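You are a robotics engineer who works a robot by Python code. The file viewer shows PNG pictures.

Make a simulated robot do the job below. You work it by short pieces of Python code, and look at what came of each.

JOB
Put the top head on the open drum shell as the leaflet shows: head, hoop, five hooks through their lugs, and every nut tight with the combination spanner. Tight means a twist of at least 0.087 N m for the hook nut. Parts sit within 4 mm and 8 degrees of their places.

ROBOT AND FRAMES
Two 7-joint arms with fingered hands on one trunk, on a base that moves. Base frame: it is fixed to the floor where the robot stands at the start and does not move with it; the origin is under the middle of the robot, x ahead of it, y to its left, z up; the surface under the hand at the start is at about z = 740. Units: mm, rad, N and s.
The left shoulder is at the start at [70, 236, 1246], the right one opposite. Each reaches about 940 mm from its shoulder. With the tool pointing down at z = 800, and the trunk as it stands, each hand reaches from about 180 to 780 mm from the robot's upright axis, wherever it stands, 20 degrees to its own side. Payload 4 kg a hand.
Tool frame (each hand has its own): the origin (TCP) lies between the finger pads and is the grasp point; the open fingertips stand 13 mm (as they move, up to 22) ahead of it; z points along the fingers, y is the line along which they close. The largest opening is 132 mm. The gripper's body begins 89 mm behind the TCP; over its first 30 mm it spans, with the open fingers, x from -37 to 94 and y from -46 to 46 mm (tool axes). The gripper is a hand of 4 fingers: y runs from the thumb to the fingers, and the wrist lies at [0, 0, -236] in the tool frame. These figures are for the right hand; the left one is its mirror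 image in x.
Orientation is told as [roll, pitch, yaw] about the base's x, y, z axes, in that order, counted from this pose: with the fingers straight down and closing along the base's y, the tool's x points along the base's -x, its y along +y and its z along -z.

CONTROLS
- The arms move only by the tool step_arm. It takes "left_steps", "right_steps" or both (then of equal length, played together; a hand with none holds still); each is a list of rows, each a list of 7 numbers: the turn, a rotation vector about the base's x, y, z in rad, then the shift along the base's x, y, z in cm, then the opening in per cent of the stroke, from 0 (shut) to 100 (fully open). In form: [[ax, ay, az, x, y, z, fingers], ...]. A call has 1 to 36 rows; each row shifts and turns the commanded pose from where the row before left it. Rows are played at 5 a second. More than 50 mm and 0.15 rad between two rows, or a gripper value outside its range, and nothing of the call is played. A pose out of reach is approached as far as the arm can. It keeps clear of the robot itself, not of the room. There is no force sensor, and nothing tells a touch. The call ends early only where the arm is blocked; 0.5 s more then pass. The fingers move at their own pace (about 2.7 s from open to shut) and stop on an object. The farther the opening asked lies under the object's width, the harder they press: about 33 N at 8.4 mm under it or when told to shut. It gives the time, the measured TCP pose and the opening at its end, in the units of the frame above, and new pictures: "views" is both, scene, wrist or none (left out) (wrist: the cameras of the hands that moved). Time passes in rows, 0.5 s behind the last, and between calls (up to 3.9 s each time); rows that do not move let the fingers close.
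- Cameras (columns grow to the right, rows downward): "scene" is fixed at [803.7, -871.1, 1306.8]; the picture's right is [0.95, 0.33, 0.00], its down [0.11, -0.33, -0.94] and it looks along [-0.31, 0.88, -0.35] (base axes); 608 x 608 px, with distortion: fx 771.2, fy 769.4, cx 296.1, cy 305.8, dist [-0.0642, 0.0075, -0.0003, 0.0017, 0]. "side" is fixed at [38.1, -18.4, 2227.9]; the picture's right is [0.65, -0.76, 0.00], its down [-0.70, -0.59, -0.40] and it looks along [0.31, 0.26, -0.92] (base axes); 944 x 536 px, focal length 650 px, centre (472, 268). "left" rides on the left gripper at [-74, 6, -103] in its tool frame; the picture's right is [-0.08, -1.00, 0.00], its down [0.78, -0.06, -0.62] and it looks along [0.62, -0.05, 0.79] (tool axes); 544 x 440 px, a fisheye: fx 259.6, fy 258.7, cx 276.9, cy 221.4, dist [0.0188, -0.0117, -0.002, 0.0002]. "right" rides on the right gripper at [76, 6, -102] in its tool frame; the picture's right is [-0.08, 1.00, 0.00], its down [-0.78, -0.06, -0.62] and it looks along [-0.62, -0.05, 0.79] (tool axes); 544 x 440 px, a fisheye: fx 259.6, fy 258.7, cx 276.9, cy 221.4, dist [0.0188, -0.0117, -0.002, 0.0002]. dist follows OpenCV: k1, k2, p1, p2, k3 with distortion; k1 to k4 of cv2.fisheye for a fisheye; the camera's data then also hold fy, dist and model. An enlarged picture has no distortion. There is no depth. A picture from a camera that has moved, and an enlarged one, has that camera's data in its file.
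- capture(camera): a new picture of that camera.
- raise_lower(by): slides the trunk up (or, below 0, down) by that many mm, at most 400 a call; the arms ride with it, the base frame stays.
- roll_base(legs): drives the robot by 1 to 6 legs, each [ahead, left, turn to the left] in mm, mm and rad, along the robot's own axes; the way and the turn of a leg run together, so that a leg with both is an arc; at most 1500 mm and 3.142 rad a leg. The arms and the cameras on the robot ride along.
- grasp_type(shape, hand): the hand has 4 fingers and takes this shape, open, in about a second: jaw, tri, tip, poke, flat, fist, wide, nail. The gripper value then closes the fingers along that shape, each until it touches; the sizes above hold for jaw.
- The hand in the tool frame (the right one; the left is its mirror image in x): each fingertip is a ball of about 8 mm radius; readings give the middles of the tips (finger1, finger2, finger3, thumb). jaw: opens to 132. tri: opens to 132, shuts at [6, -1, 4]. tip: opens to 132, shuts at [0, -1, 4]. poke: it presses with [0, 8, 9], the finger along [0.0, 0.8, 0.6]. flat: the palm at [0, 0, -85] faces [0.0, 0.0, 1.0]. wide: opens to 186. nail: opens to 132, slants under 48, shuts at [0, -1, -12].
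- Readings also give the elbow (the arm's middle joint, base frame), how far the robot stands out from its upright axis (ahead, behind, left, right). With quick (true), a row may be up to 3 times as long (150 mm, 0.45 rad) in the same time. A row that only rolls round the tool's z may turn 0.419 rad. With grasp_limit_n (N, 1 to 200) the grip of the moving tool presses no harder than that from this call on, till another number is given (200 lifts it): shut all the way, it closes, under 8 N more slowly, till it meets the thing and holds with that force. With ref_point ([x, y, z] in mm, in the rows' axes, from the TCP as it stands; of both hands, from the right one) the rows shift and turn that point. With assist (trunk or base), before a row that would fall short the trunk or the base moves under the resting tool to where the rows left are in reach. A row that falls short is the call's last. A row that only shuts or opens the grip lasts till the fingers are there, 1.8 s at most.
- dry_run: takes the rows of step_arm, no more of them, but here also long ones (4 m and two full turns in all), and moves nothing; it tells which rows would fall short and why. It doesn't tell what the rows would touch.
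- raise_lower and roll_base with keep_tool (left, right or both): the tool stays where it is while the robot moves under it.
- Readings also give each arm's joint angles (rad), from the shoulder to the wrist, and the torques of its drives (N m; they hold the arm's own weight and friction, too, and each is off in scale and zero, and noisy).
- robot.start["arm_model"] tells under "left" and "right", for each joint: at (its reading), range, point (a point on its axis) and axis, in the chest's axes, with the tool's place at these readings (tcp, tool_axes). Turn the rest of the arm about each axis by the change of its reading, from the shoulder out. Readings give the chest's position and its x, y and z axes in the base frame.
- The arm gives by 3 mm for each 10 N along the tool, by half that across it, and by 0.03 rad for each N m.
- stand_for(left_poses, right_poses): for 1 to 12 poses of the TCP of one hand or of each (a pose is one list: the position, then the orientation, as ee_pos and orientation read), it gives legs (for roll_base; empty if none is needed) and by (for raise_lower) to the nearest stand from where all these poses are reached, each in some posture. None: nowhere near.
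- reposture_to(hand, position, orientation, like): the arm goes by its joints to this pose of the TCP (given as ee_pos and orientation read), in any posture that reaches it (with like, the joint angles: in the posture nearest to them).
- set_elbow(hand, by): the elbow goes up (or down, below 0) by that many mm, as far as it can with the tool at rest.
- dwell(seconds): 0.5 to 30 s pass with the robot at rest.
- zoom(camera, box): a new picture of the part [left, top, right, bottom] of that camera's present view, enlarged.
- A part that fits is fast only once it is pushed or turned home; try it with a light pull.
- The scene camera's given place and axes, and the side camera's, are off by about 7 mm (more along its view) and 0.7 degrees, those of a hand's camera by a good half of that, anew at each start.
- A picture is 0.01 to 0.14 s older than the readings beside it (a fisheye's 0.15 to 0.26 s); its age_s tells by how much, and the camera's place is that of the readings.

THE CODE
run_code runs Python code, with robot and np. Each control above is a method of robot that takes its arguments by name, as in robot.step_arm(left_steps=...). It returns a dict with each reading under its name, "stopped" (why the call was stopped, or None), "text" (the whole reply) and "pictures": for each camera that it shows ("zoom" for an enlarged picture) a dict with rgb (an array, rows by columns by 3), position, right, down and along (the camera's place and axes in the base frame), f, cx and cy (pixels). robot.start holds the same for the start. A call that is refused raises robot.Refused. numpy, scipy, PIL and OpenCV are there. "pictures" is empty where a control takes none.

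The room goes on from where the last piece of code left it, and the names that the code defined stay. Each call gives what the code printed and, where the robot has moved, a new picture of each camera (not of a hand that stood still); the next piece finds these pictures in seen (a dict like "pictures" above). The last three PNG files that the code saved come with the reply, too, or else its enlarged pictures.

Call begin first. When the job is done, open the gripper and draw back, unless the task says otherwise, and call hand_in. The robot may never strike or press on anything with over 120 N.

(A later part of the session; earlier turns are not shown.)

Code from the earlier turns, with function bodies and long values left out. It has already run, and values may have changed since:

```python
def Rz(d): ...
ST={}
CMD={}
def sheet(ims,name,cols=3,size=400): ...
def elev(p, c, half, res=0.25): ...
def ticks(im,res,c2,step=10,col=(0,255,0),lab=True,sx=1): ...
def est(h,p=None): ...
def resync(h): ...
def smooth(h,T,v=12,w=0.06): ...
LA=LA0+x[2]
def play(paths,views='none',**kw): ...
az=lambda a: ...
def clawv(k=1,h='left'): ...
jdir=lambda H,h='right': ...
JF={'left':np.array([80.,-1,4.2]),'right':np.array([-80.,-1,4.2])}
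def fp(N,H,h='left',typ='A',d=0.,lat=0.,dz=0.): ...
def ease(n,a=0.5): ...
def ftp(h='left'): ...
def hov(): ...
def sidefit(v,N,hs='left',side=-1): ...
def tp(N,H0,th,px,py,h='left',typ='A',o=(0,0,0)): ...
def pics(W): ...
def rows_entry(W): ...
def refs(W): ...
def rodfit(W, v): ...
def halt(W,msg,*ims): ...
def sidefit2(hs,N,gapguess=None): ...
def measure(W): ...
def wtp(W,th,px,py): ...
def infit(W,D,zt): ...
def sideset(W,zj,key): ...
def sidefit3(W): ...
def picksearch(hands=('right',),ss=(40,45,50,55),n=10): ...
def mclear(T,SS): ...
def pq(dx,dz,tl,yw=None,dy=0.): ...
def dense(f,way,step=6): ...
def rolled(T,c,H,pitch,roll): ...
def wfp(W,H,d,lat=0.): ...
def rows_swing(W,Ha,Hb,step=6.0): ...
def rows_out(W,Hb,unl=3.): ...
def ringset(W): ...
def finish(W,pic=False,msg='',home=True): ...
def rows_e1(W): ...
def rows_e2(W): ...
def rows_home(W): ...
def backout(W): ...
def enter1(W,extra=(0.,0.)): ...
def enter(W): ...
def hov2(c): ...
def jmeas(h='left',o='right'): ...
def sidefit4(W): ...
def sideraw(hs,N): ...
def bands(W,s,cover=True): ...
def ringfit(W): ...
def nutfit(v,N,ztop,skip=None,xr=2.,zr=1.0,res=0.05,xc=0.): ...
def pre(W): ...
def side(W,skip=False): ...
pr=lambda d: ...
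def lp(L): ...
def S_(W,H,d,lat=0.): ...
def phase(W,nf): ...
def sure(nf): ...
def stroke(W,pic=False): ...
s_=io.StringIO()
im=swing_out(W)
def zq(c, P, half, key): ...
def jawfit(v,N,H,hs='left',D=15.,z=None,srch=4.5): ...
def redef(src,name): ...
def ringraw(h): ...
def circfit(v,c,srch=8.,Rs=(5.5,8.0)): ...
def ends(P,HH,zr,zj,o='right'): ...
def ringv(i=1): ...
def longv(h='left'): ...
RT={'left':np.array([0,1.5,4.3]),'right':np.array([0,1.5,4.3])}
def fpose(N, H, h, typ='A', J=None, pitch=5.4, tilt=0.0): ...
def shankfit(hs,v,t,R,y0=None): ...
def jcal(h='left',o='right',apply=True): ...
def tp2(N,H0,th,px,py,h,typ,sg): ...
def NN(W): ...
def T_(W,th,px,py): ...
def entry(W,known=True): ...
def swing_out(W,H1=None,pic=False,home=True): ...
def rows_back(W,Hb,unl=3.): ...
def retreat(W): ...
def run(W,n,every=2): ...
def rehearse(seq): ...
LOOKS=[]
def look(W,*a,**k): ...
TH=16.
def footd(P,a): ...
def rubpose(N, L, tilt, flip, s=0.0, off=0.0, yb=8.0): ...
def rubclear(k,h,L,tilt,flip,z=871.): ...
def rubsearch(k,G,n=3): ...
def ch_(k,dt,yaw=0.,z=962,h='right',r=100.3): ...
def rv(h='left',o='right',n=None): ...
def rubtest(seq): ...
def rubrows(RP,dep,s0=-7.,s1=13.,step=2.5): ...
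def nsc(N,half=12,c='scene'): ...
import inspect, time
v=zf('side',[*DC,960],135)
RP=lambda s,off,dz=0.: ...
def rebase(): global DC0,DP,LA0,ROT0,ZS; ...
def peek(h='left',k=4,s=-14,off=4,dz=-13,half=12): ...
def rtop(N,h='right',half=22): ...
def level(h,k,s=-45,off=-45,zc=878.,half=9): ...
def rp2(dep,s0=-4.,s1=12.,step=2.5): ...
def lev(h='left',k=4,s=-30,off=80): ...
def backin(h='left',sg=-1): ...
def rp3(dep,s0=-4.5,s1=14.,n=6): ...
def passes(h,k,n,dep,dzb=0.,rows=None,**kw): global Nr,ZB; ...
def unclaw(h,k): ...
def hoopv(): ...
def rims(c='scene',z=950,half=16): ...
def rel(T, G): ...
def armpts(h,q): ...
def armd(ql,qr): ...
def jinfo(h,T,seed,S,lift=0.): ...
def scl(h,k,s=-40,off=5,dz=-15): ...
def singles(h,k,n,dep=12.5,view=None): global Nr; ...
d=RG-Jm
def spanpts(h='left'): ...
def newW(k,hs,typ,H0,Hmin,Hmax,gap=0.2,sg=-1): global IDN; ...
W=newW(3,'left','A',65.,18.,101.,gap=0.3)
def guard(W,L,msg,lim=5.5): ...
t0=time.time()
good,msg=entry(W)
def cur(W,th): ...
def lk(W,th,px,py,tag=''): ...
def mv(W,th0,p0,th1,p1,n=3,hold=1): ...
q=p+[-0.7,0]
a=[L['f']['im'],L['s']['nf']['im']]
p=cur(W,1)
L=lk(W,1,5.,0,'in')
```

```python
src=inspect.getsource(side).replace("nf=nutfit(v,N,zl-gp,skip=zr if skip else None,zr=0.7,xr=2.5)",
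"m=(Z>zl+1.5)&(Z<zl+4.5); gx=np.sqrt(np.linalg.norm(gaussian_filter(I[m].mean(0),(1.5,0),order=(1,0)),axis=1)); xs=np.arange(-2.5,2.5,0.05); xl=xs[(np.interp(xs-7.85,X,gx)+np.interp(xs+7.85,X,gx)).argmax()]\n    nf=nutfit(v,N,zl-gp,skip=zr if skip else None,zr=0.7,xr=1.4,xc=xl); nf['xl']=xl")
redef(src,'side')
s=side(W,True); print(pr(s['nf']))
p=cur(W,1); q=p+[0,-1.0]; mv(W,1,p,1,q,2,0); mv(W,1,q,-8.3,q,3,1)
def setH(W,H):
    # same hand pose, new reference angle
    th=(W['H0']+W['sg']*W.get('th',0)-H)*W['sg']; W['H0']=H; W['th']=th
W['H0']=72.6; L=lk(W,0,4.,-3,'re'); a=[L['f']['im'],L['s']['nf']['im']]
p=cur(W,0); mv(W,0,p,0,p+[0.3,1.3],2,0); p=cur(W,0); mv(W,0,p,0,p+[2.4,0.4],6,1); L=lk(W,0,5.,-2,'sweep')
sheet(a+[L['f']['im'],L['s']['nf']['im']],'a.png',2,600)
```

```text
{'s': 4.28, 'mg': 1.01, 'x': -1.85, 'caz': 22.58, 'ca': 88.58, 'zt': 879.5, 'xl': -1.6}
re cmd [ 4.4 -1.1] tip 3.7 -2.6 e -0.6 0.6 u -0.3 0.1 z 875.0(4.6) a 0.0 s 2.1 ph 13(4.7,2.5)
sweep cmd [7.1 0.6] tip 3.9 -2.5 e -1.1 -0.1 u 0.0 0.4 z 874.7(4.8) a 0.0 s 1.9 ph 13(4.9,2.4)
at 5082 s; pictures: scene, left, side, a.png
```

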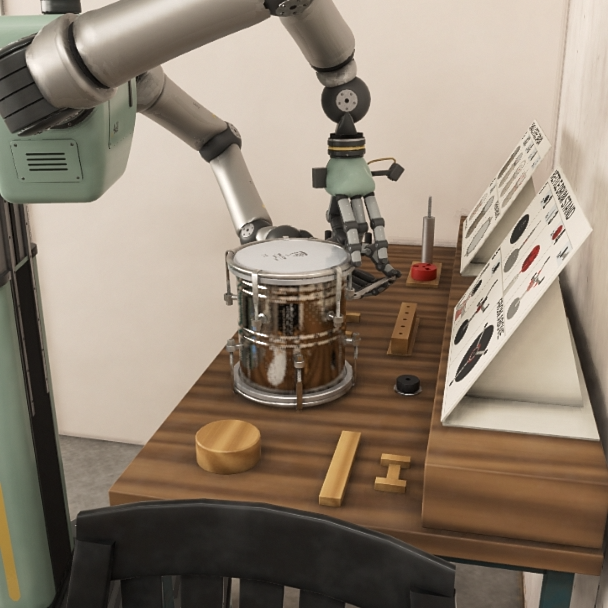

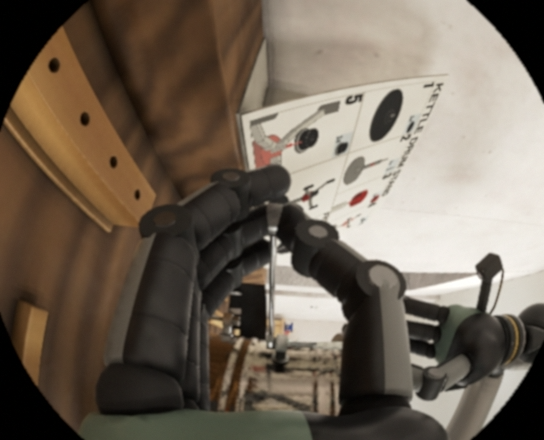

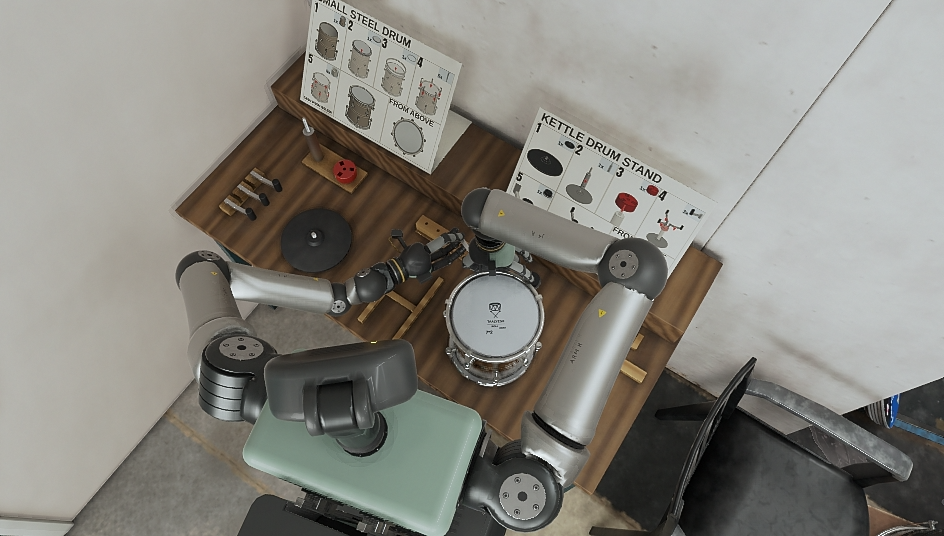

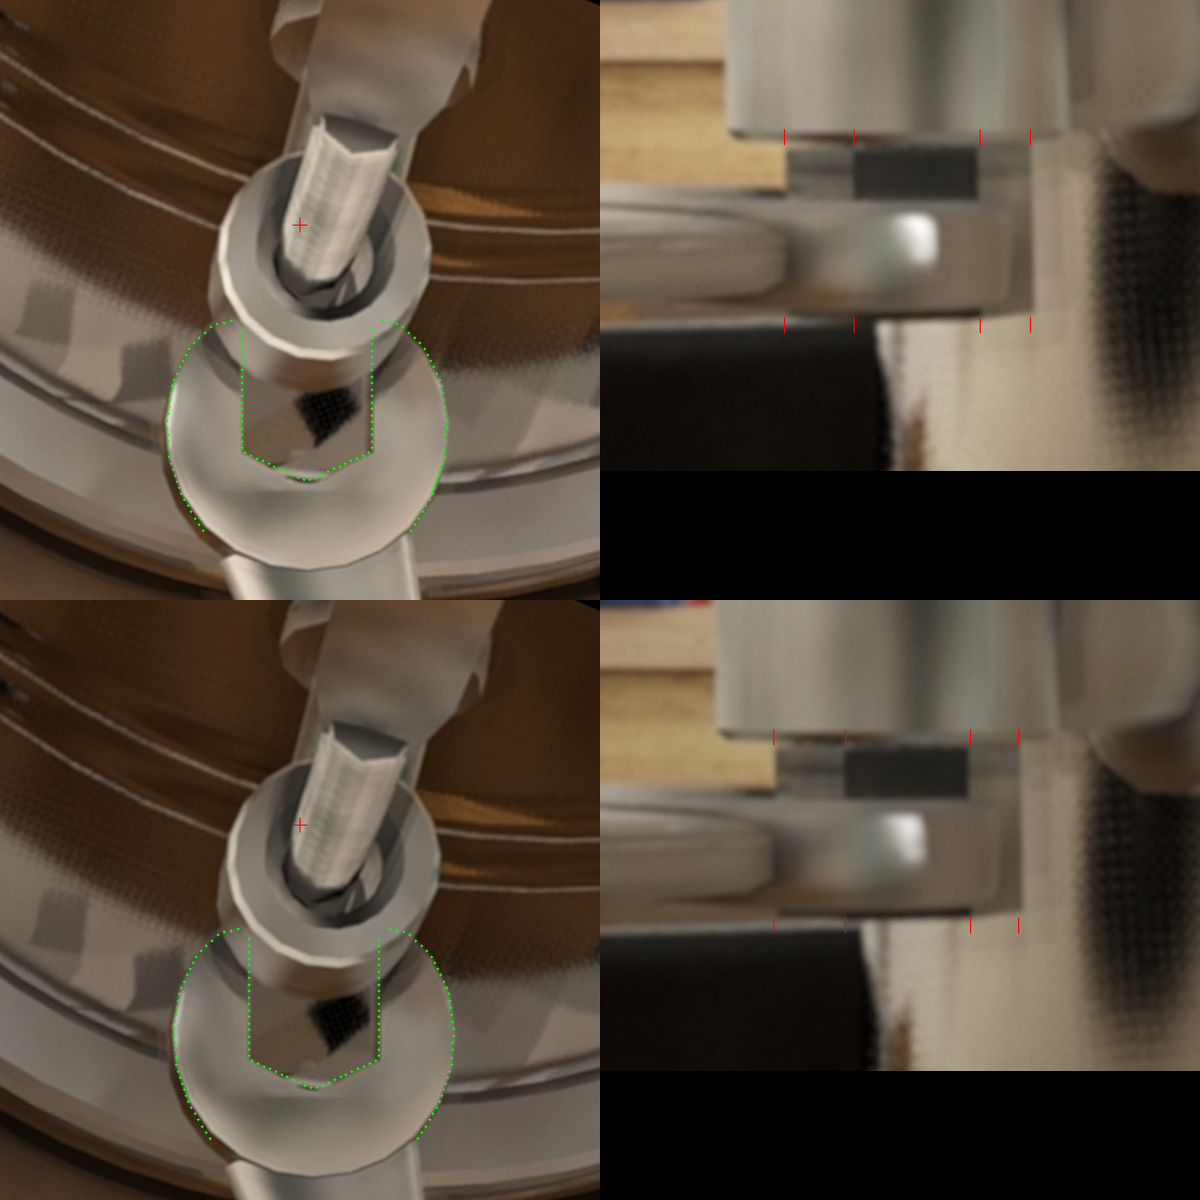

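```python
def goto(W,H0,sg,th=22.,y=-12.):
    # from a place clear of the nut to the stand-off for H0
    hs=W['hs']; resync(hs); T=CMD[hs]; c=T[0]+T[1]@JF[hs]; a=T[1]@(RT[hs]-JF[hs]); Ha=np.degrees(np.arctan2(a[1],a[0])); W['H0']=H0; W['sg']=sg; W['c'][:2]=0
    Te=T_(W,th,7.,y); ce=Te[0]+Te[1]@JF[hs]; Hb=H0+sg*th; Ha=Hb+(Ha-Hb+180)%360-180; N=NN(W); r0=c-N; r1=ce-N
    a0=np.degrees(np.arctan2(r0[1],r0[0])); da=(np.degrees(np.arctan2(r1[1],r1[0]))-a0+180)%360-180; n=max(3,int(np.ceil(abs(Hb-Ha)/6.)),int(np.linalg.norm(ce-c)/8)); P=[]
    for s in ease(n,0.3): P.append(fp(N+az(a0+da*s)*(np.hypot(*r0[:2])*(1-s)+np.hypot(*r1[:2])*s)+[0,0,r0[2]*(1-s)+r1[2]*s],Ha+(Hb-Ha)*s,hs,W['typ']))
    play({hs:P+[Te]})
def pull(W,d=13.):
    hs=W['hs']; T=CMD[hs]; a=T[1]@(RT[hs]-JF[hs]); j=jdir(np.degrees(np.arctan2(a[1],a[0])),hs); play({hs:[(T[0]-j*d*s,T[1]) for s in (0.12,0.3,0.55,0.8,1)]})
redef(inspect.getsource(side).replace("xr=1.4,xc=xl","xr=1.5,xc=0."),'side')
pull(W,11); TH=22.; goto(W,27.6,1); L=lk(W,TH,7,-12,'off'); print(phase(W,L['s']['nf'])); ftp()
sheet([L['f']['im'],L['s']['nf']['im'],clawv(3,'right')],'a.png',3,520)
```

```text
off cmd [  7. -12.] tip 6.0 -12.1 e -1.2 0.1 u -0.3 0.2 z 871.4(4.4) a 0.0 s 2.8 ph 10(5.0,0.9)
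-3.2439210280144124
left w 0.0 fy [ 3.1  6.3  6.9 -6.9] fz [3.6 3.2 5.7 2.9] fx [-22.5  -0.5  22.9   0.5]
at 5086 s; pictures: scene, left, side, a.png
```

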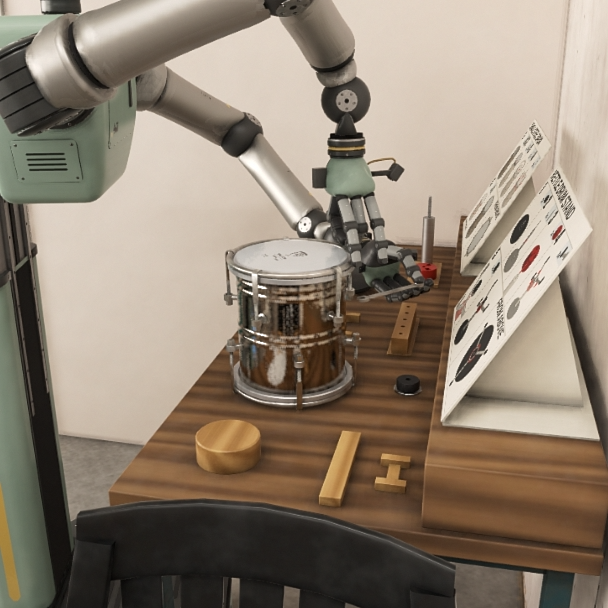

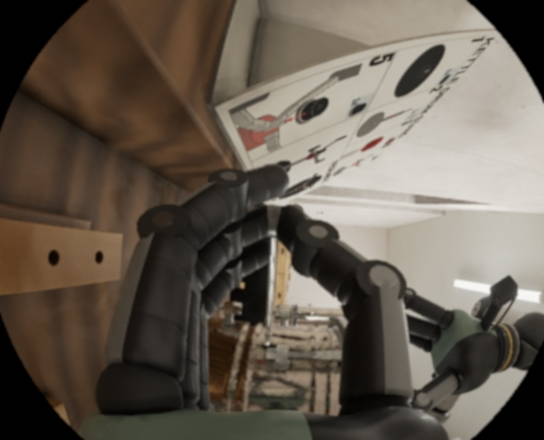

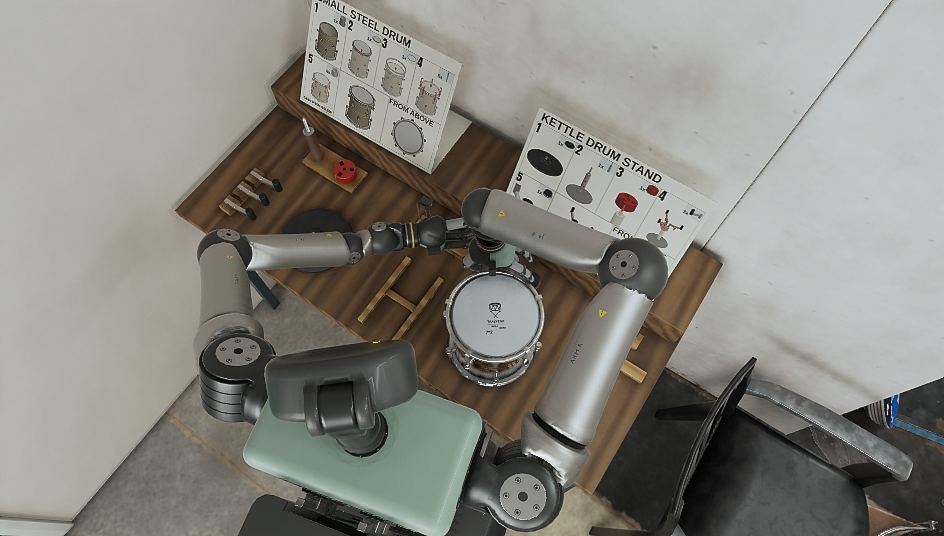

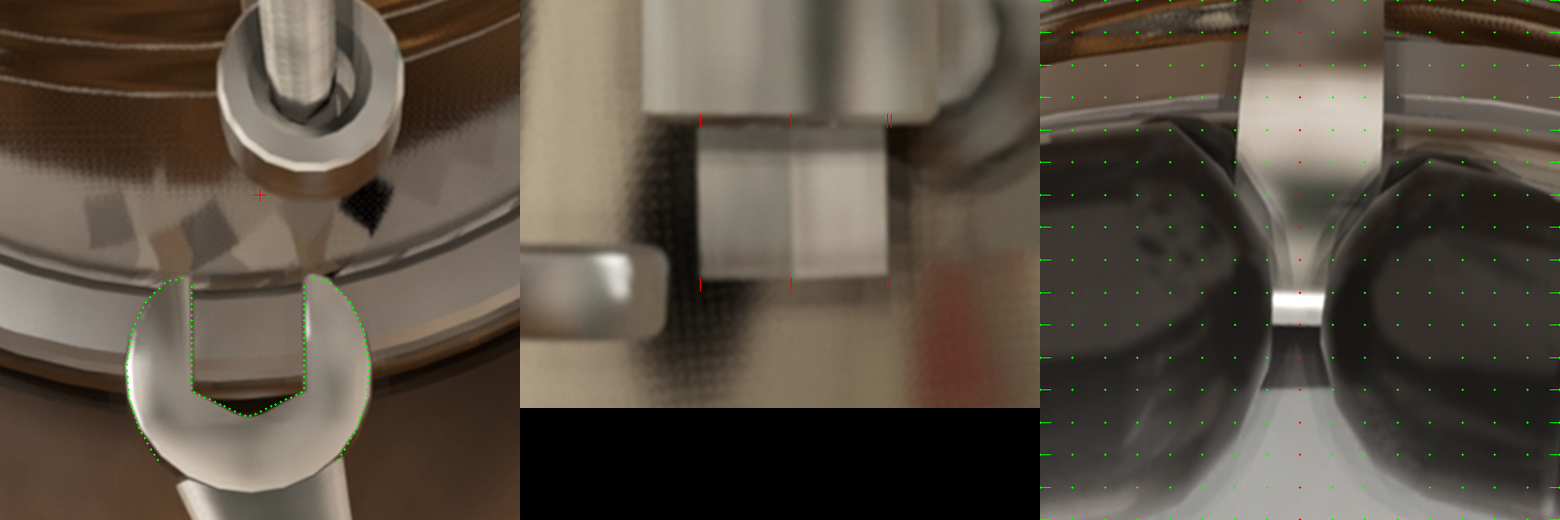

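```python
def relevel(W,L):
    JF[W['hs']][1]=L['s']['k']['yj']-0.6
def zc(W,L,g=0.8):
    dz=879.8-max(W['gap'],0)-4-W['low']-L['s']['zj']; W['c'][2]+=g*np.clip(dz,-4.5,4.5); return dz
def entry3(W,ya=-1.3,f1=0.7,f2=1.6,pre=1.3):
    hs=W['hs']; L=W['L']; e=np.array([7.,-12])-L['tip']; p=cur(W,TH); zc(W,L); q=np.array([p[0]+0.9*e[0]+0.2,p[1]+0.9*e[1]+12+ya-0.8])
    play({hs:[T_(W,TH,q[0],y) for y in (p[1]+1,p[1]+4,q[1]-4,q[1]-1.5,q[1],q[1])]})
    for i in range(3):
        L=lk(W,TH,7.,ya,'beside'); tx,ty=L['tip']; dz=zc(W,L,0.7)
        if abs(dz)<1.8 and tx>5.3 and abs(ty-ya)<1.3: break
        p=cur(W,TH); mv(W,TH,p,TH,p+[max(6.8-tx,0),0.8*(ya-ty)],2,1)
    p=cur(W,TH); q=p+[0,np.clip(ya-ty,-1,1.2)]; r=q-[tx-5+pre,0]; mv(W,TH,p,TH,q,1,0); mv(W,TH,q,TH,r,3,1)
    for i in range(2):
        L=lk(W,TH,5.,ya,'touch'); tx,ty=L['tip']
        if tx<5.7: break
        p=cur(W,TH); mv(W,TH,p,TH,p+[-(tx-5+0.6),0.5*(ya-ty)],2,1)
    if ty<-2.6 or tx<4.3: return False
    p=cur(W,TH); mv(W,TH,p,12,p+[-0.3,f1+0.5*np.clip(ya-ty,-1,1)],4,1); L=lk(W,12,5.,ya,'half'); tx,ty=L['tip']
    if ty<-2.7 or tx<4.3: return False
    p=cur(W,12); mv(W,12,p,1,p+[-max(tx-5.1,0)-0.2,f2+0.6*np.clip(ya-ty,-1,1.5)],4,1); L=lk(W,1,5.,0.,'sq'); tx,ty=L['tip']
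    for i in range(3):
        if ty>-0.3: break
        p=cur(W,1); mv(W,1,p,1,p+[0,1.7],2,0); t0=ty; L=lk(W,1,5.,0.,'in'); tx,ty=L['tip']
        if ty-t0<0.45: return False
    return ty>-0.3 and abs(tx-5.2)<0.9
W['zb']=-1.5; z0=(CMD['left'][0]+CMD['left'][1]@JF['left'])[2]; relevel(W,L); W['c'][2]=0.; W['H0']=27.; print(JF)
smooth('left',T_(W,TH,8,-12),v=2); L=lk(W,TH,7,-12,'off')
LOOKS.clear(); good=entry3(W); print(good); ftp()
sheet([x for l in LOOKS[-6:] for x in l],'a.png',4,400)
```

```text
{'left': array([123.3  ,  -4.674,   4.805]), 'right': array([-80. ,  -1. ,   4.2])}
off cmd [  8. -12.] tip 6.9 -13.3 e -0.4 -1.2 u -0.4 0.1 z 875.3(5.6) a 0.5 s 3.1 ph 11(5.2,2.3)
beside cmd [ 8.2 -0.9] tip 8.6 -1.1 e 1.2 0.3 u -0.4 0.1 z 876.8(5.2) a 0.0 s 2.0 ph 16(4.5,1.5)
beside cmd [ 8.2 -1.1] tip 7.4 -1.5 e 0.0 -0.1 u -0.4 0.1 z 874.7(4.8) a 0.0 s 2.1 ph 28(2.6,0.4)
touch cmd [ 4.5 -0.9] tip 6.4 -0.5 e 0.9 0.8 u -0.5 0.0 z 873.8(4.6) a 0.0 s 2.0 ph 27(2.7,1.1)
touch cmd [ 2.5 -1.3] tip 6.2 0.5 e 0.8 1.9 u -0.4 0.2 z 873.6(4.6) a 0.0 s 1.9 ph 33(2.6,0.7)
half cmd [ 0.5 -2. ] tip 6.2 -0.5 e 1.1 1.5 u -0.1 0.6 z 873.6(5.6) a -3.5 s 2.1 ph 58(1.5,0.3)
sq cmd [-0.8 -0.9] tip 5.9 -1.2 e 0.8 -0.4 u -0.1 0.8 z 874.0(6.3) a -3.5 s 1.9 ph 6(1.9,0.2)
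in cmd [-0.8  0.8] tip 5.8 -1.2 e 0.7 -0.3 u -0.1 0.9 z 874.0(6.4) a -3.0 s 1.8 ph 6(2.0,0.1)
False
left w 0.0 fy [ 1.8  7.   6.1 -6.9] fz [4.1 5.1 5.  2.9] fx [-23.6   0.4  23.5   0.5]
at 5099 s; pictures: scene, left, side, a.png
```

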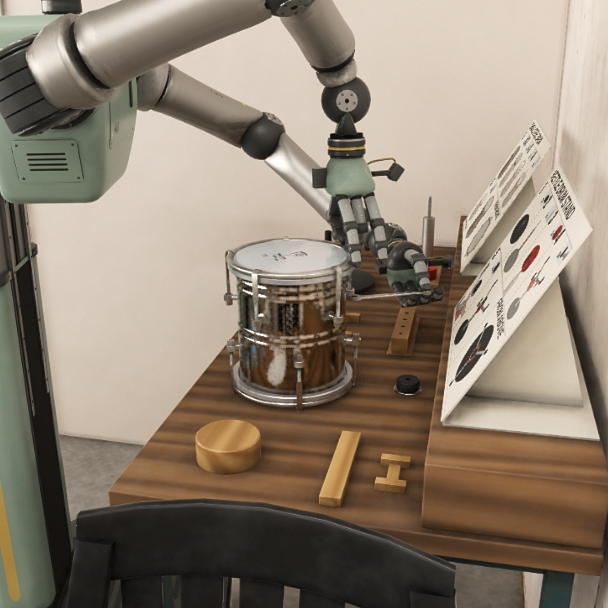

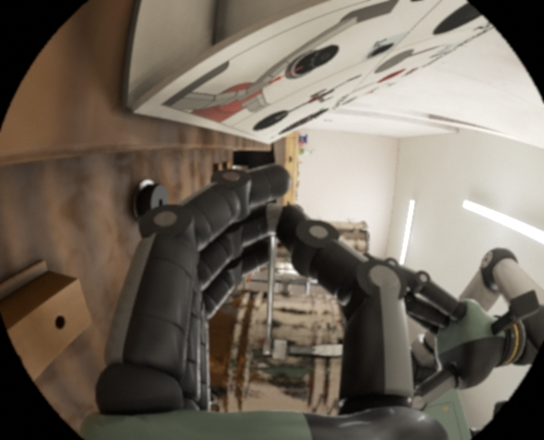

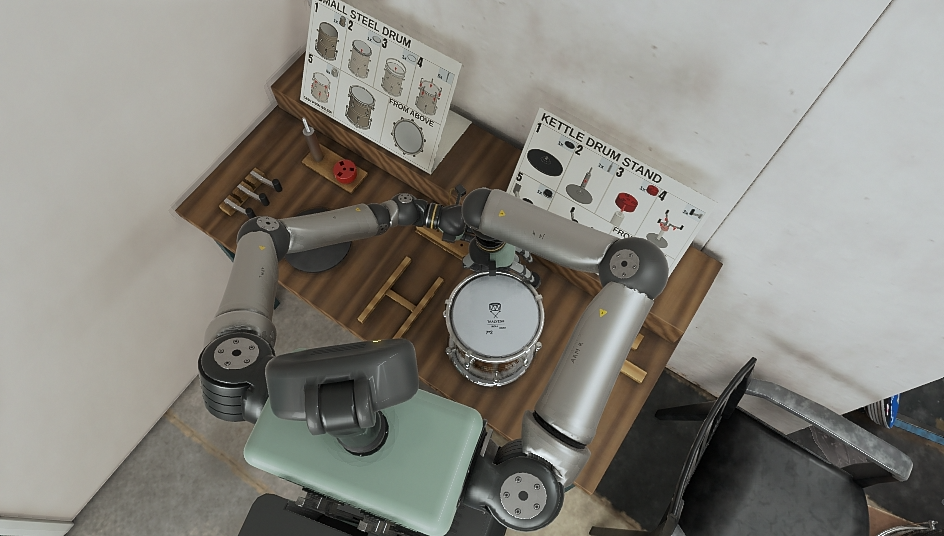

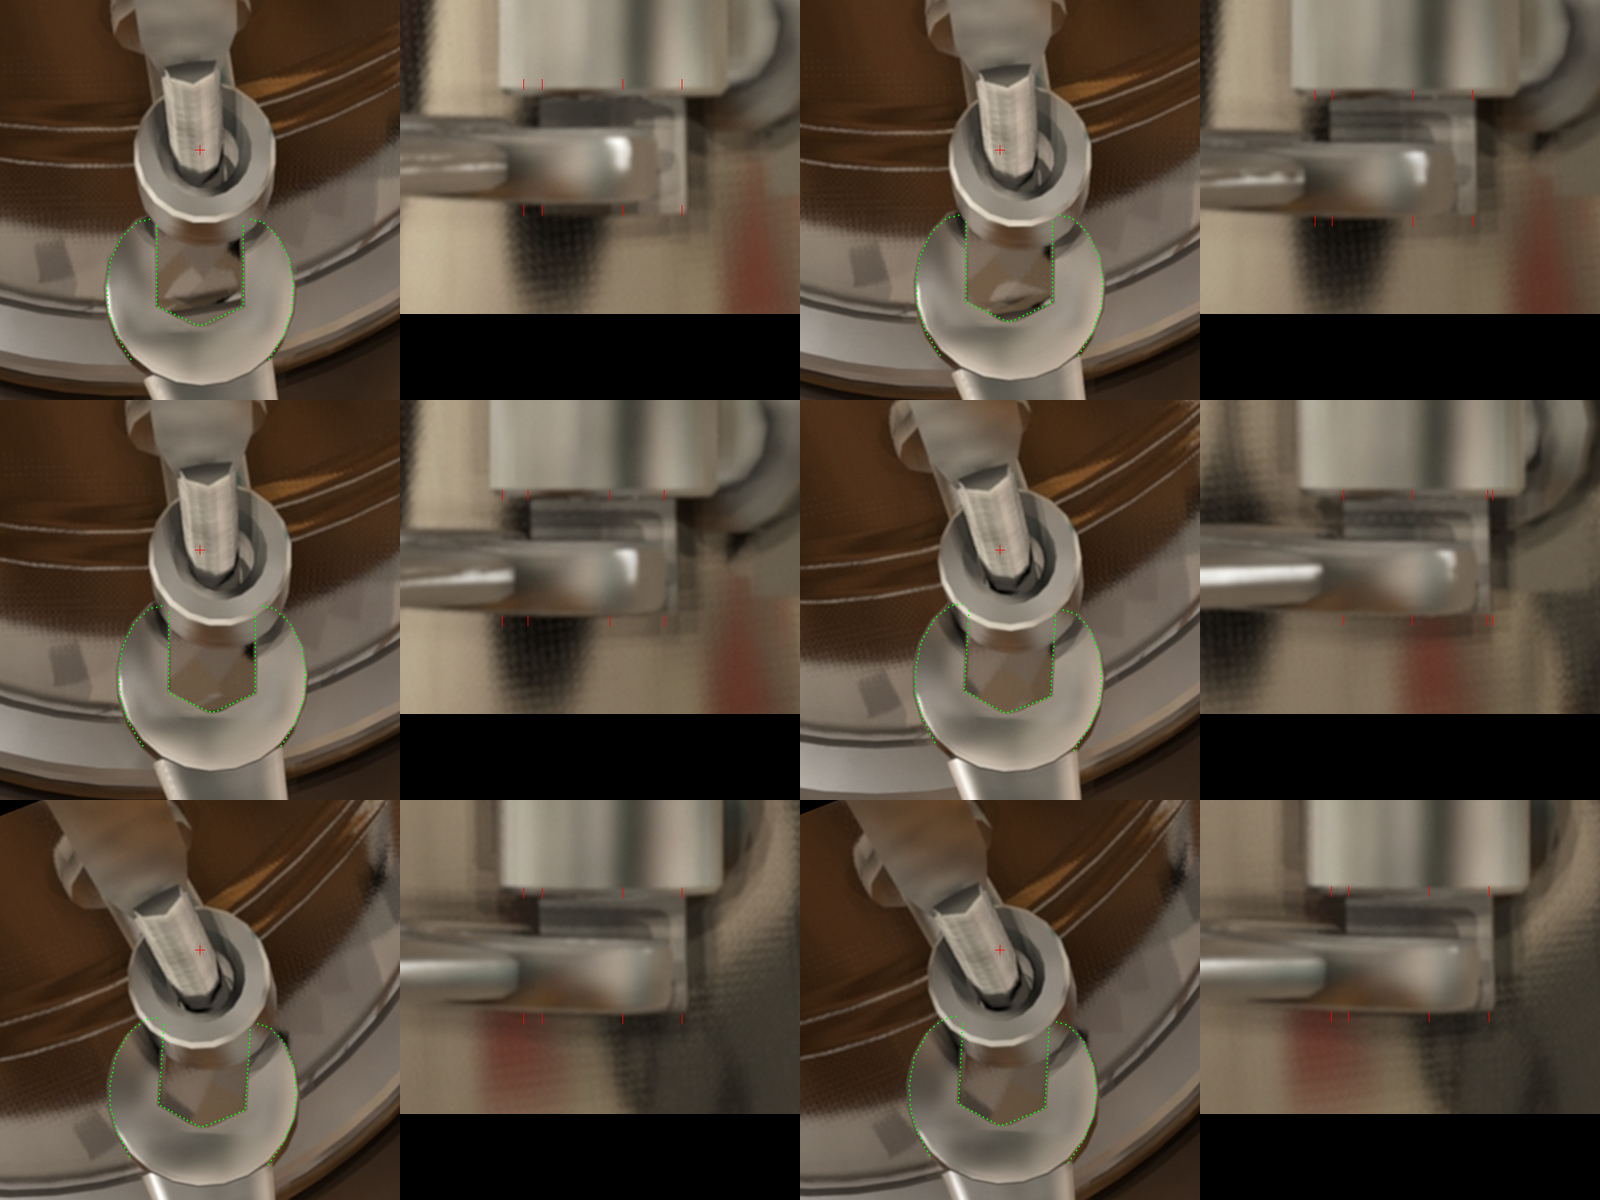

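```python
p=cur(W,1); mv(W,1,p,1,p+[3,-3],3,0); pull(W,11)
goto(W,W['H0'],1); L=lk(W,TH,7,-12,'off')
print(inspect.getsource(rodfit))
def lugfit(W,v):
    c=np.r_[W['N0'][:2],889.8]; c1,s,im=circfit(v,c,3.,Rs=(4.45,7.85)); return c1-c,s,im
d,s_,im=lugfit(W,L['v']); print(d,s_,pr(L['s']['nf']))
v=L['s']['v']; sheet([L['f']['im'],L['s']['nf']['im'],im,ticks(elev(v,np.r_[W['N0'][:2],879],12,0.03),0.03,879,1)],'a.png',2,700); ftp()
```

```text
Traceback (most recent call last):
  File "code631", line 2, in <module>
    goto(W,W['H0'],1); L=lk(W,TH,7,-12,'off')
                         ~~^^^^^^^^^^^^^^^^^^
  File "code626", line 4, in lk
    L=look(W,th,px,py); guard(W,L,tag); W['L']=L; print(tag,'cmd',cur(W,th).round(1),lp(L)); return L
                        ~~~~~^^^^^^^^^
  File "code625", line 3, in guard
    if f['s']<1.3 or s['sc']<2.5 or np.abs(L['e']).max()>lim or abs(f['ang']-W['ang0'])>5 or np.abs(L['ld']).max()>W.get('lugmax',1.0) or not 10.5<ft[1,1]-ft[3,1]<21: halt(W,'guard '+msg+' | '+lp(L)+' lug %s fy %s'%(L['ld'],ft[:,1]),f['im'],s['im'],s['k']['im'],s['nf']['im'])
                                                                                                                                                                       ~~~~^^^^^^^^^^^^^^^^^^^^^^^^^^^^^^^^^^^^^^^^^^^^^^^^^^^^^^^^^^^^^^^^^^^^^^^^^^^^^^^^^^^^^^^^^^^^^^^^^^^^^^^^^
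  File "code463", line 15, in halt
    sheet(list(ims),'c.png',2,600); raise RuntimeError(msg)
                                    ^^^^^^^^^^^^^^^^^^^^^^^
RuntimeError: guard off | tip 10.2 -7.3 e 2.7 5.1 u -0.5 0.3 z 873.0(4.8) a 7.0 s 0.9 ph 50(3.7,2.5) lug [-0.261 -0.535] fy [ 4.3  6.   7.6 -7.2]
at 5104 s; pictures: scene, left, side, c.png
```

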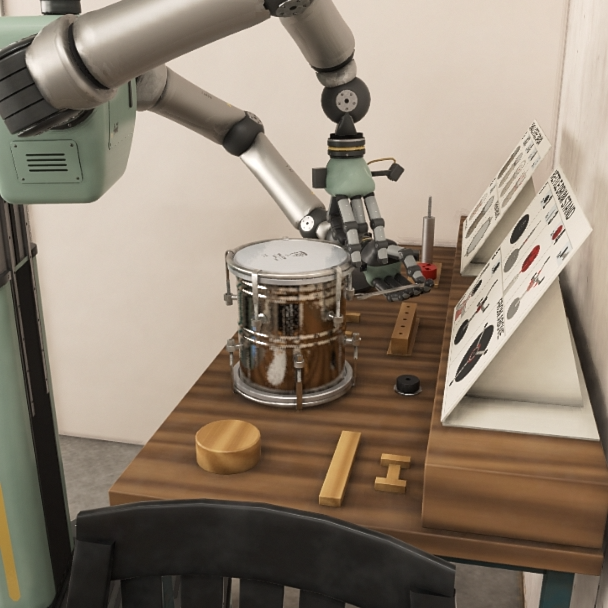

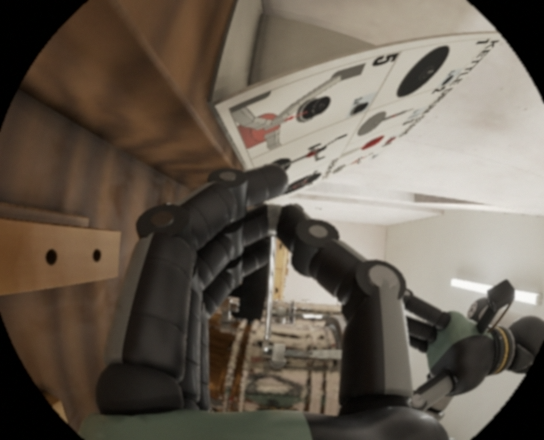

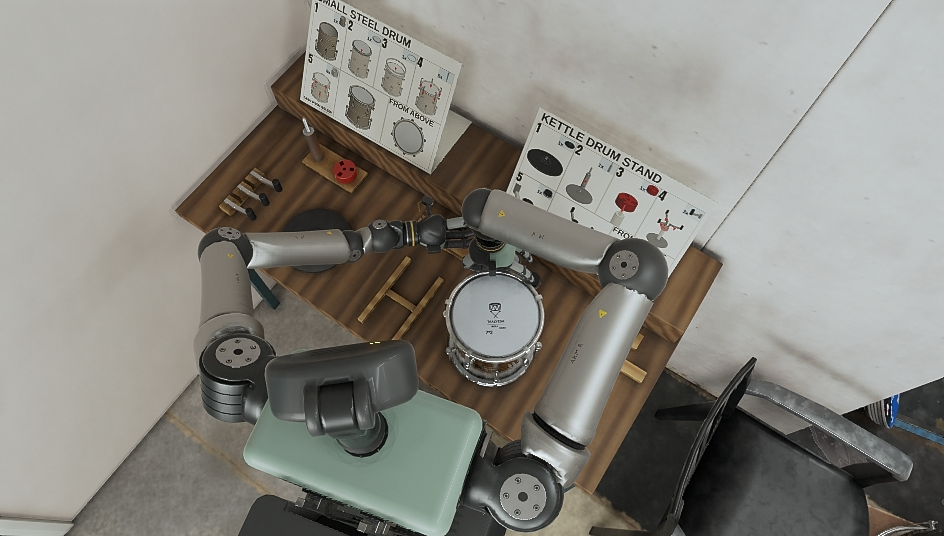

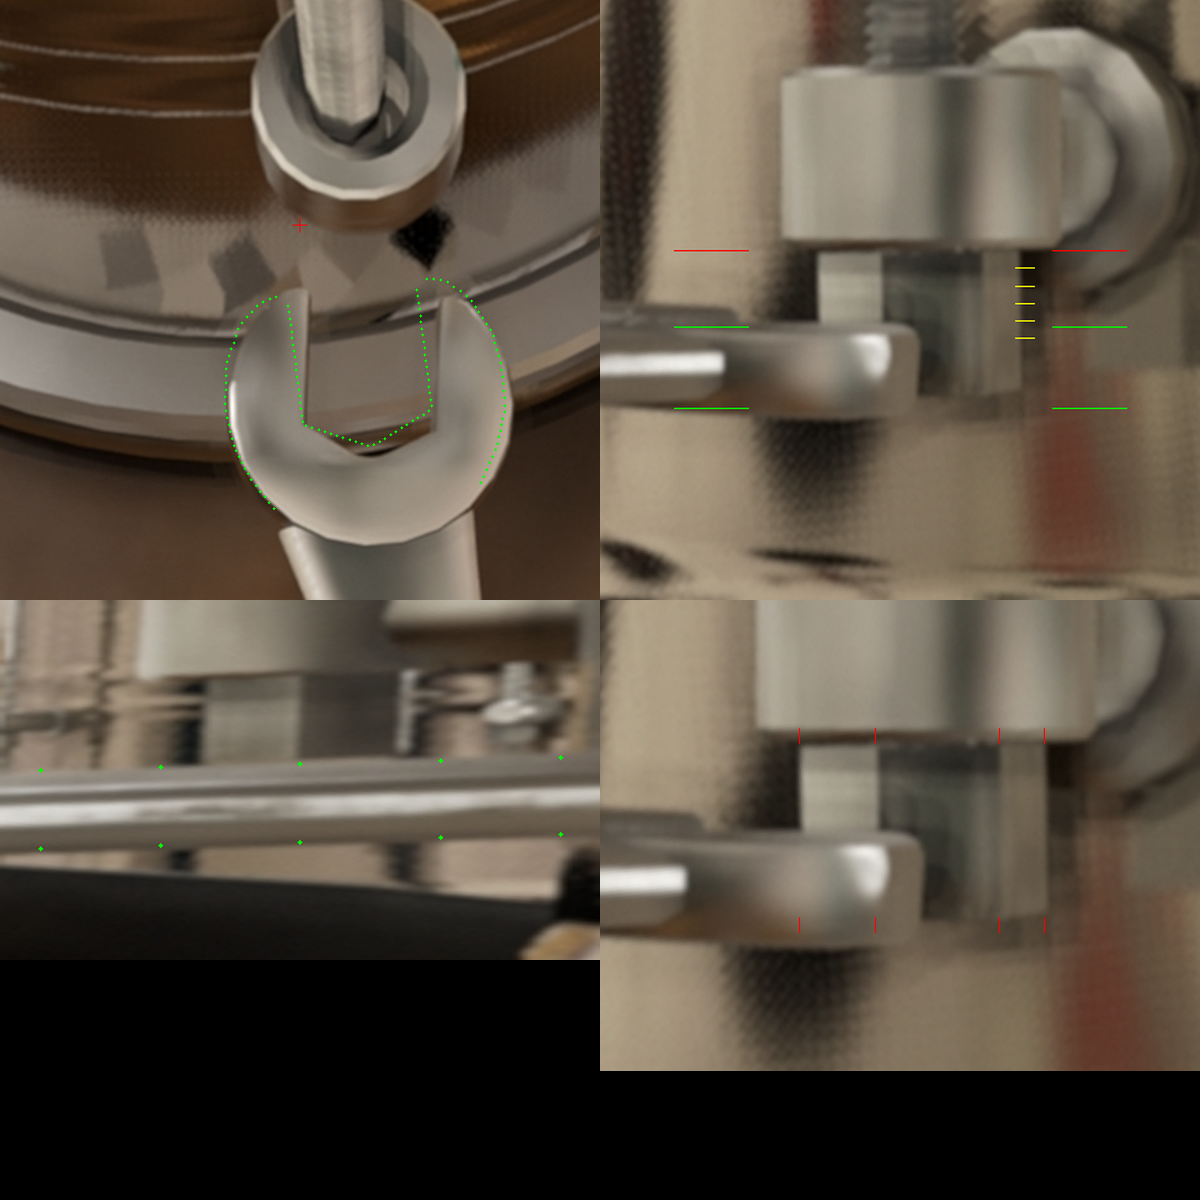

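```python
def top(W):
    hs=W['hs']; return zq(W['hc'],W['N0']-jdir(W['H1']-W['sw']+10*W['sg']+5,hs)*9,37,('top',W['k'],W['hc'],W.get('id',0)))[0]
def recal(W):
    hs=W['hs']; s=side(W,True); t,R=est(hs); J=JF[hs]; J0=t+R@[J[0],s['k']['yj'],J[2]]; a=R@(RT[hs]-J); H=np.degrees(np.arctan2(a[1],a[0])); j=jdir(H,hs)
    f=jawfit(top(W),J0+j*15,H,hs,z=s['zj']+2.15,srch=10); Jm=J0-j*f['dep']+Rz(90)@j*f['lat']; Jt=R.T@(Jm-t)
    JF[hs]=np.array([J[0],s['k']['yj']-0.6,Jt[2]]); print('J',Jt.round(1),pr(f),'z %.1f'%s['zj']); return f
def lugfit(W,v):
    c=np.r_[W['N0'][:2],889.8]; c1,s,im=circfit(v,c,3.,Rs=(4.45,7.85)); return c1-c,s,im
f=recal(W); W['c'][:]=0; goto(W,64.6,-1); L=lk(W,TH,7,-12,'off')
d,s_,im=lugfit(W,L['v']); d0,s0,im0=lugfit(W,W['ref']); print(d,s_,d0,s0,pr(L['s']['nf']))
v=L['s']['v']; sheet([L['f']['im'],L['s']['nf']['im'],im[150:350,150:350],ticks(elev(v,np.r_[W['N0'][:2],879],12,0.03),0.03,879,1)],'a.png',2,700); ftp()
```

```text
J [123.5  -2.5   0.2] {'lat': -4.4, 'dep': -1.36, 'ang': -2.0, 's': 2.33} z 873.0
off cmd [  7. -12.] tip 6.5 -12.5 e -0.3 0.1 u 0.2 0.6 z 875.3(6.3) a 0.0 s 2.8 ph 49(3.5,1.5)
[-0.56  1.52  0.  ] 2.2453702016669967 [-0.56  2.    0.  ] 2.3114234339159316 {'s': 3.48, 'mg': 1.47, 'x': 0.85, 'caz': 48.62, 'ca': 67.62, 'zt': 879.2, 'xl': 0.9}
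left w 0.0 fy [ 4.3  6.   7.6 -7.2] fz [3.9 5.5 6.1 2.4] fx [-23.6  -0.1  23.3   0.1]
at 5105 s; pictures: scene, left, side, a.png
```

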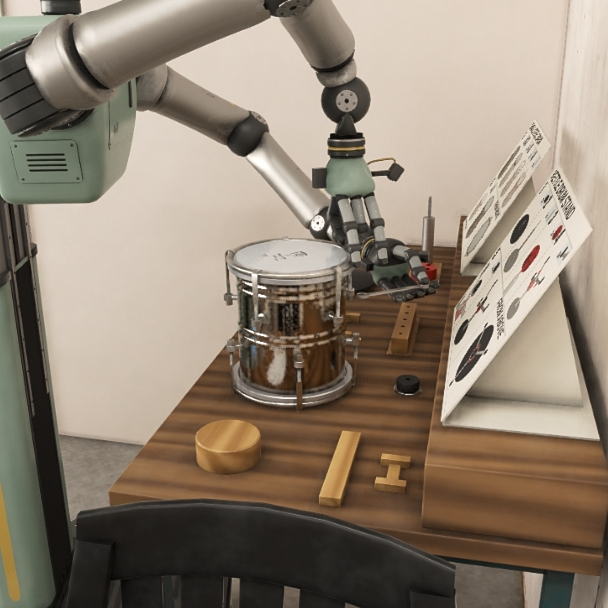

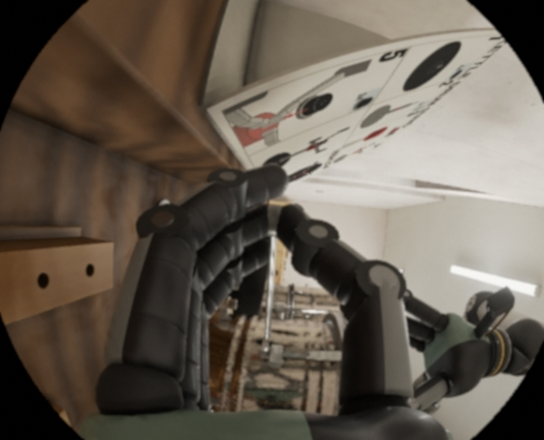

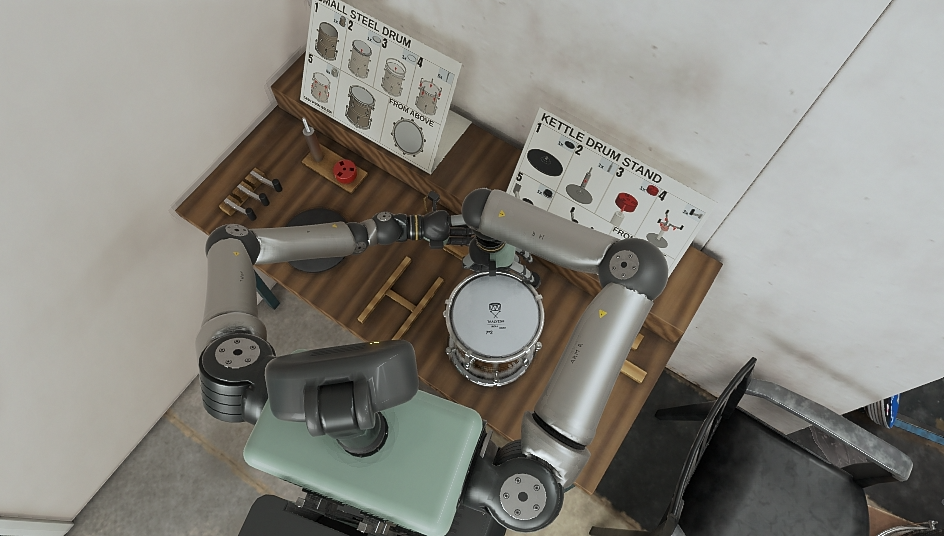

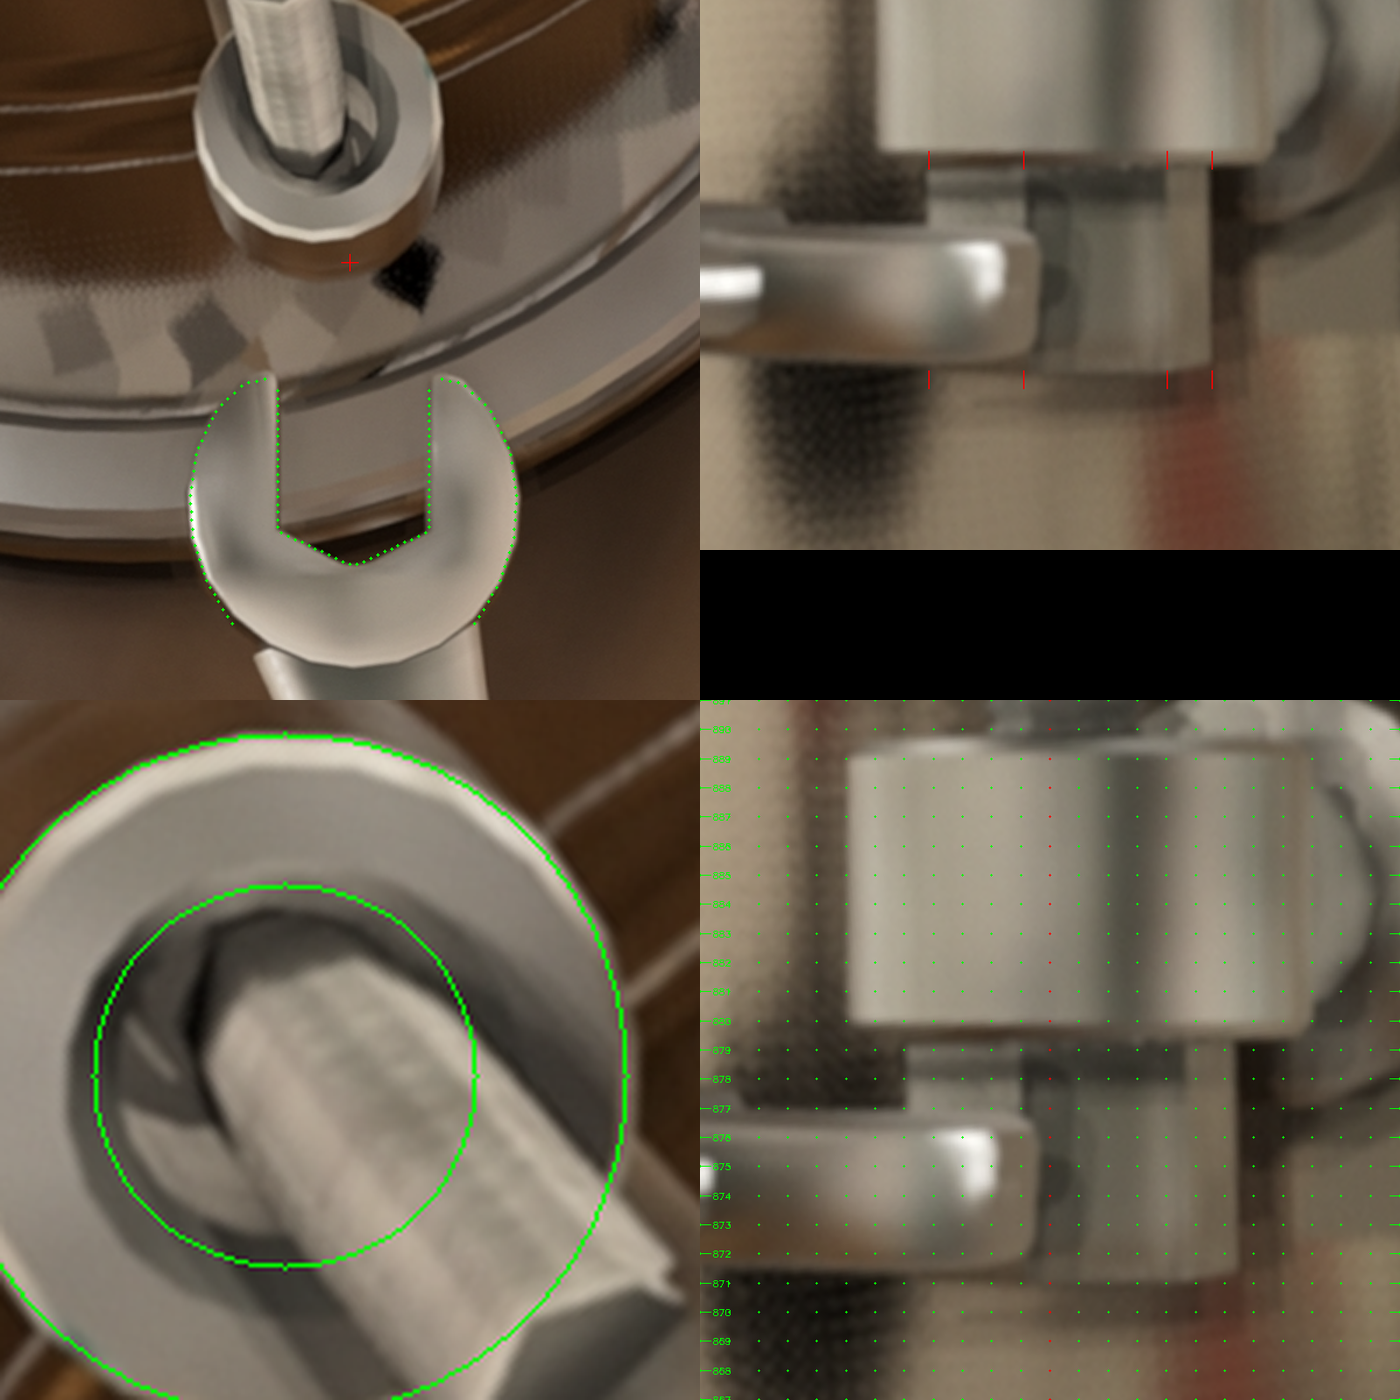

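```python
def lugfit(W,v):
    c=np.r_[W['N0'][:2],889.8]; c1,s,im=circfit(v,c,3.5,Rs=(5.0,7.2,7.95)); return c1-c,s,im[130:370,130:370]
def setcal(W,rad=-0.8,tan=-0.2):
    refs(W); d,s,im=lugfit(W,W['ref']); er=az(LA[W['k']]); W['cal']=d+rad*er+tan*Rz(90)@er; print('lug',d.round(2),round(s,2),'cal',W['cal'].round(2)); return im
def entry3(W,ya=-1.6,f1=0.5,f2=1.5,pre=0.9):
    hs=W['hs']; L=W['L']; e=np.array([6.6,-12])-L['tip']; p=cur(W,TH); zc(W,L); q=np.array([p[0]+0.9*e[0],p[1]+0.9*e[1]+12-4.8])
    play({hs:[T_(W,TH,q[0],y) for y in (p[1]+1,p[1]+3.5,q[1]-1.5,q[1],q[1])]}); yt=-4.8
    for i in range(5):
        L=lk(W,TH,6.6,yt,'beside'); tx,ty=L['tip']; dz=zc(W,L,0.7); p=cur(W,TH); okx=5.7<tx<7.4 and abs(dz)<1.8
        if tx>5.2 and abs(dz)<2 and ya-0.7<ty<ya+1.0: break
        if okx or ty>ya: yt=ya
        mv(W,TH,p,TH,p+[0.8*(6.5-tx),0.85*(yt-ty)],3,1)
    else: return False
    p=cur(W,TH); mv(W,TH,p,TH,p+[-(tx-5+pre),0.5*(ya-ty)],3,1)
    for i in range(2):
        t0=tx; L=lk(W,TH,5.,ya,'touch'); tx,ty=L['tip']
        if tx<5.55 or (i>0 and t0-tx<0.3): break
        p=cur(W,TH); mv(W,TH,p,TH,p+[-(tx-5+0.5),0.5*(ya-ty)],2,1)
    if ty<-2.8 or tx<4.2: return False
    p=cur(W,TH); mv(W,TH,p,12,p+[-0.2,f1+0.5*np.clip(ya-ty,-1,1)],4,1); L=lk(W,12,5.,ya,'half'); tx,ty=L['tip']
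    if ty<-2.9 or tx<4.2: return False
    p=cur(W,12); mv(W,12,p,1,p+[-max(tx-5.2,0)-0.1,f2+0.6*np.clip(ya-ty,-1,1.5)],4,1); L=lk(W,1,5.,0.,'sq'); tx,ty=L['tip']
    for i in range(3):
        if ty>-0.3: break
        p=cur(W,1); mv(W,1,p,1,p+[0,1.7],2,0); t0=ty; L=lk(W,1,5.,0.,'in'); tx,ty=L['tip']
        if ty-t0<0.45: return False
    return ty>-0.3 and abs(tx-5.2)<1.
im=setcal(W); W['H0']=63.8; L=lk(W,TH,7,-12,'off')
LOOKS.clear(); good=entry3(W); print(good); ftp()
sheet([x for l in LOOKS[-5:] for x in l]+[im],'a.png',4,400)
```

```text
lug [-0.72  1.36  0.  ] 2.62 cal [-1.16  0.67  0.  ]
off cmd [  5.  -12.2] tip 7.7 -12.2 e -0.6 0.1 u 0.0 0.0 z 875.2(6.3) a 0.0 s 2.9 ph 49(3.5,1.6)
beside cmd [ 4.  -4.9] tip 6.4 -5.1 e -1.5 0.0 u 0.0 0.1 z 873.8(6.3) a 0.0 s 2.0 ph 49(3.5,2.4)
beside cmd [ 4.  -1.9] tip 5.7 -1.6 e -2.2 0.3 u 0.0 0.1 z 874.1(6.3) a 0.0 s 2.1 ph 46(3.0,0.8)
touch cmd [ 2.4 -1.9] tip 5.8 -1.7 e -0.5 0.2 u 0.0 0.1 z 875.7(6.1) a 1.0 s 2.1 ph 50(3.5,1.4)
touch cmd [ 1.1 -1.8] tip 5.6 -1.1 e -0.9 0.8 u -0.2 0.1 z 875.6(6.2) a 0.5 s 2.0 ph 51(3.7,0.3)
half cmd [ 0.9 -1.6] tip 5.5 -2.2 e -1.1 -0.3 u -0.2 0.1 z 876.1(5.1) a 1.0 s 2.0 ph 15(4.0,1.6)
sq cmd [0.6 0.3] tip 5.0 -2.8 e -1.8 -2.4 u -0.5 0.2 z 877.5(3.1) a 1.0 s 1.9 ph 1(4.5,0.7)
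in cmd [0.6 2. ] tip 5.1 -2.6 e -1.7 -2.2 u -0.5 0.2 z 877.7(3.3) a 2.0 s 1.8 ph 2(5.4,1.6)
False
left w 0.0 fy [ 2.8  6.   6.2 -6.9] fz [3.7 5.5 5.4 2.1] fx [-23.6  -0.1  22.    0.1]
at 5115 s; pictures: scene, left, side, a.png
```

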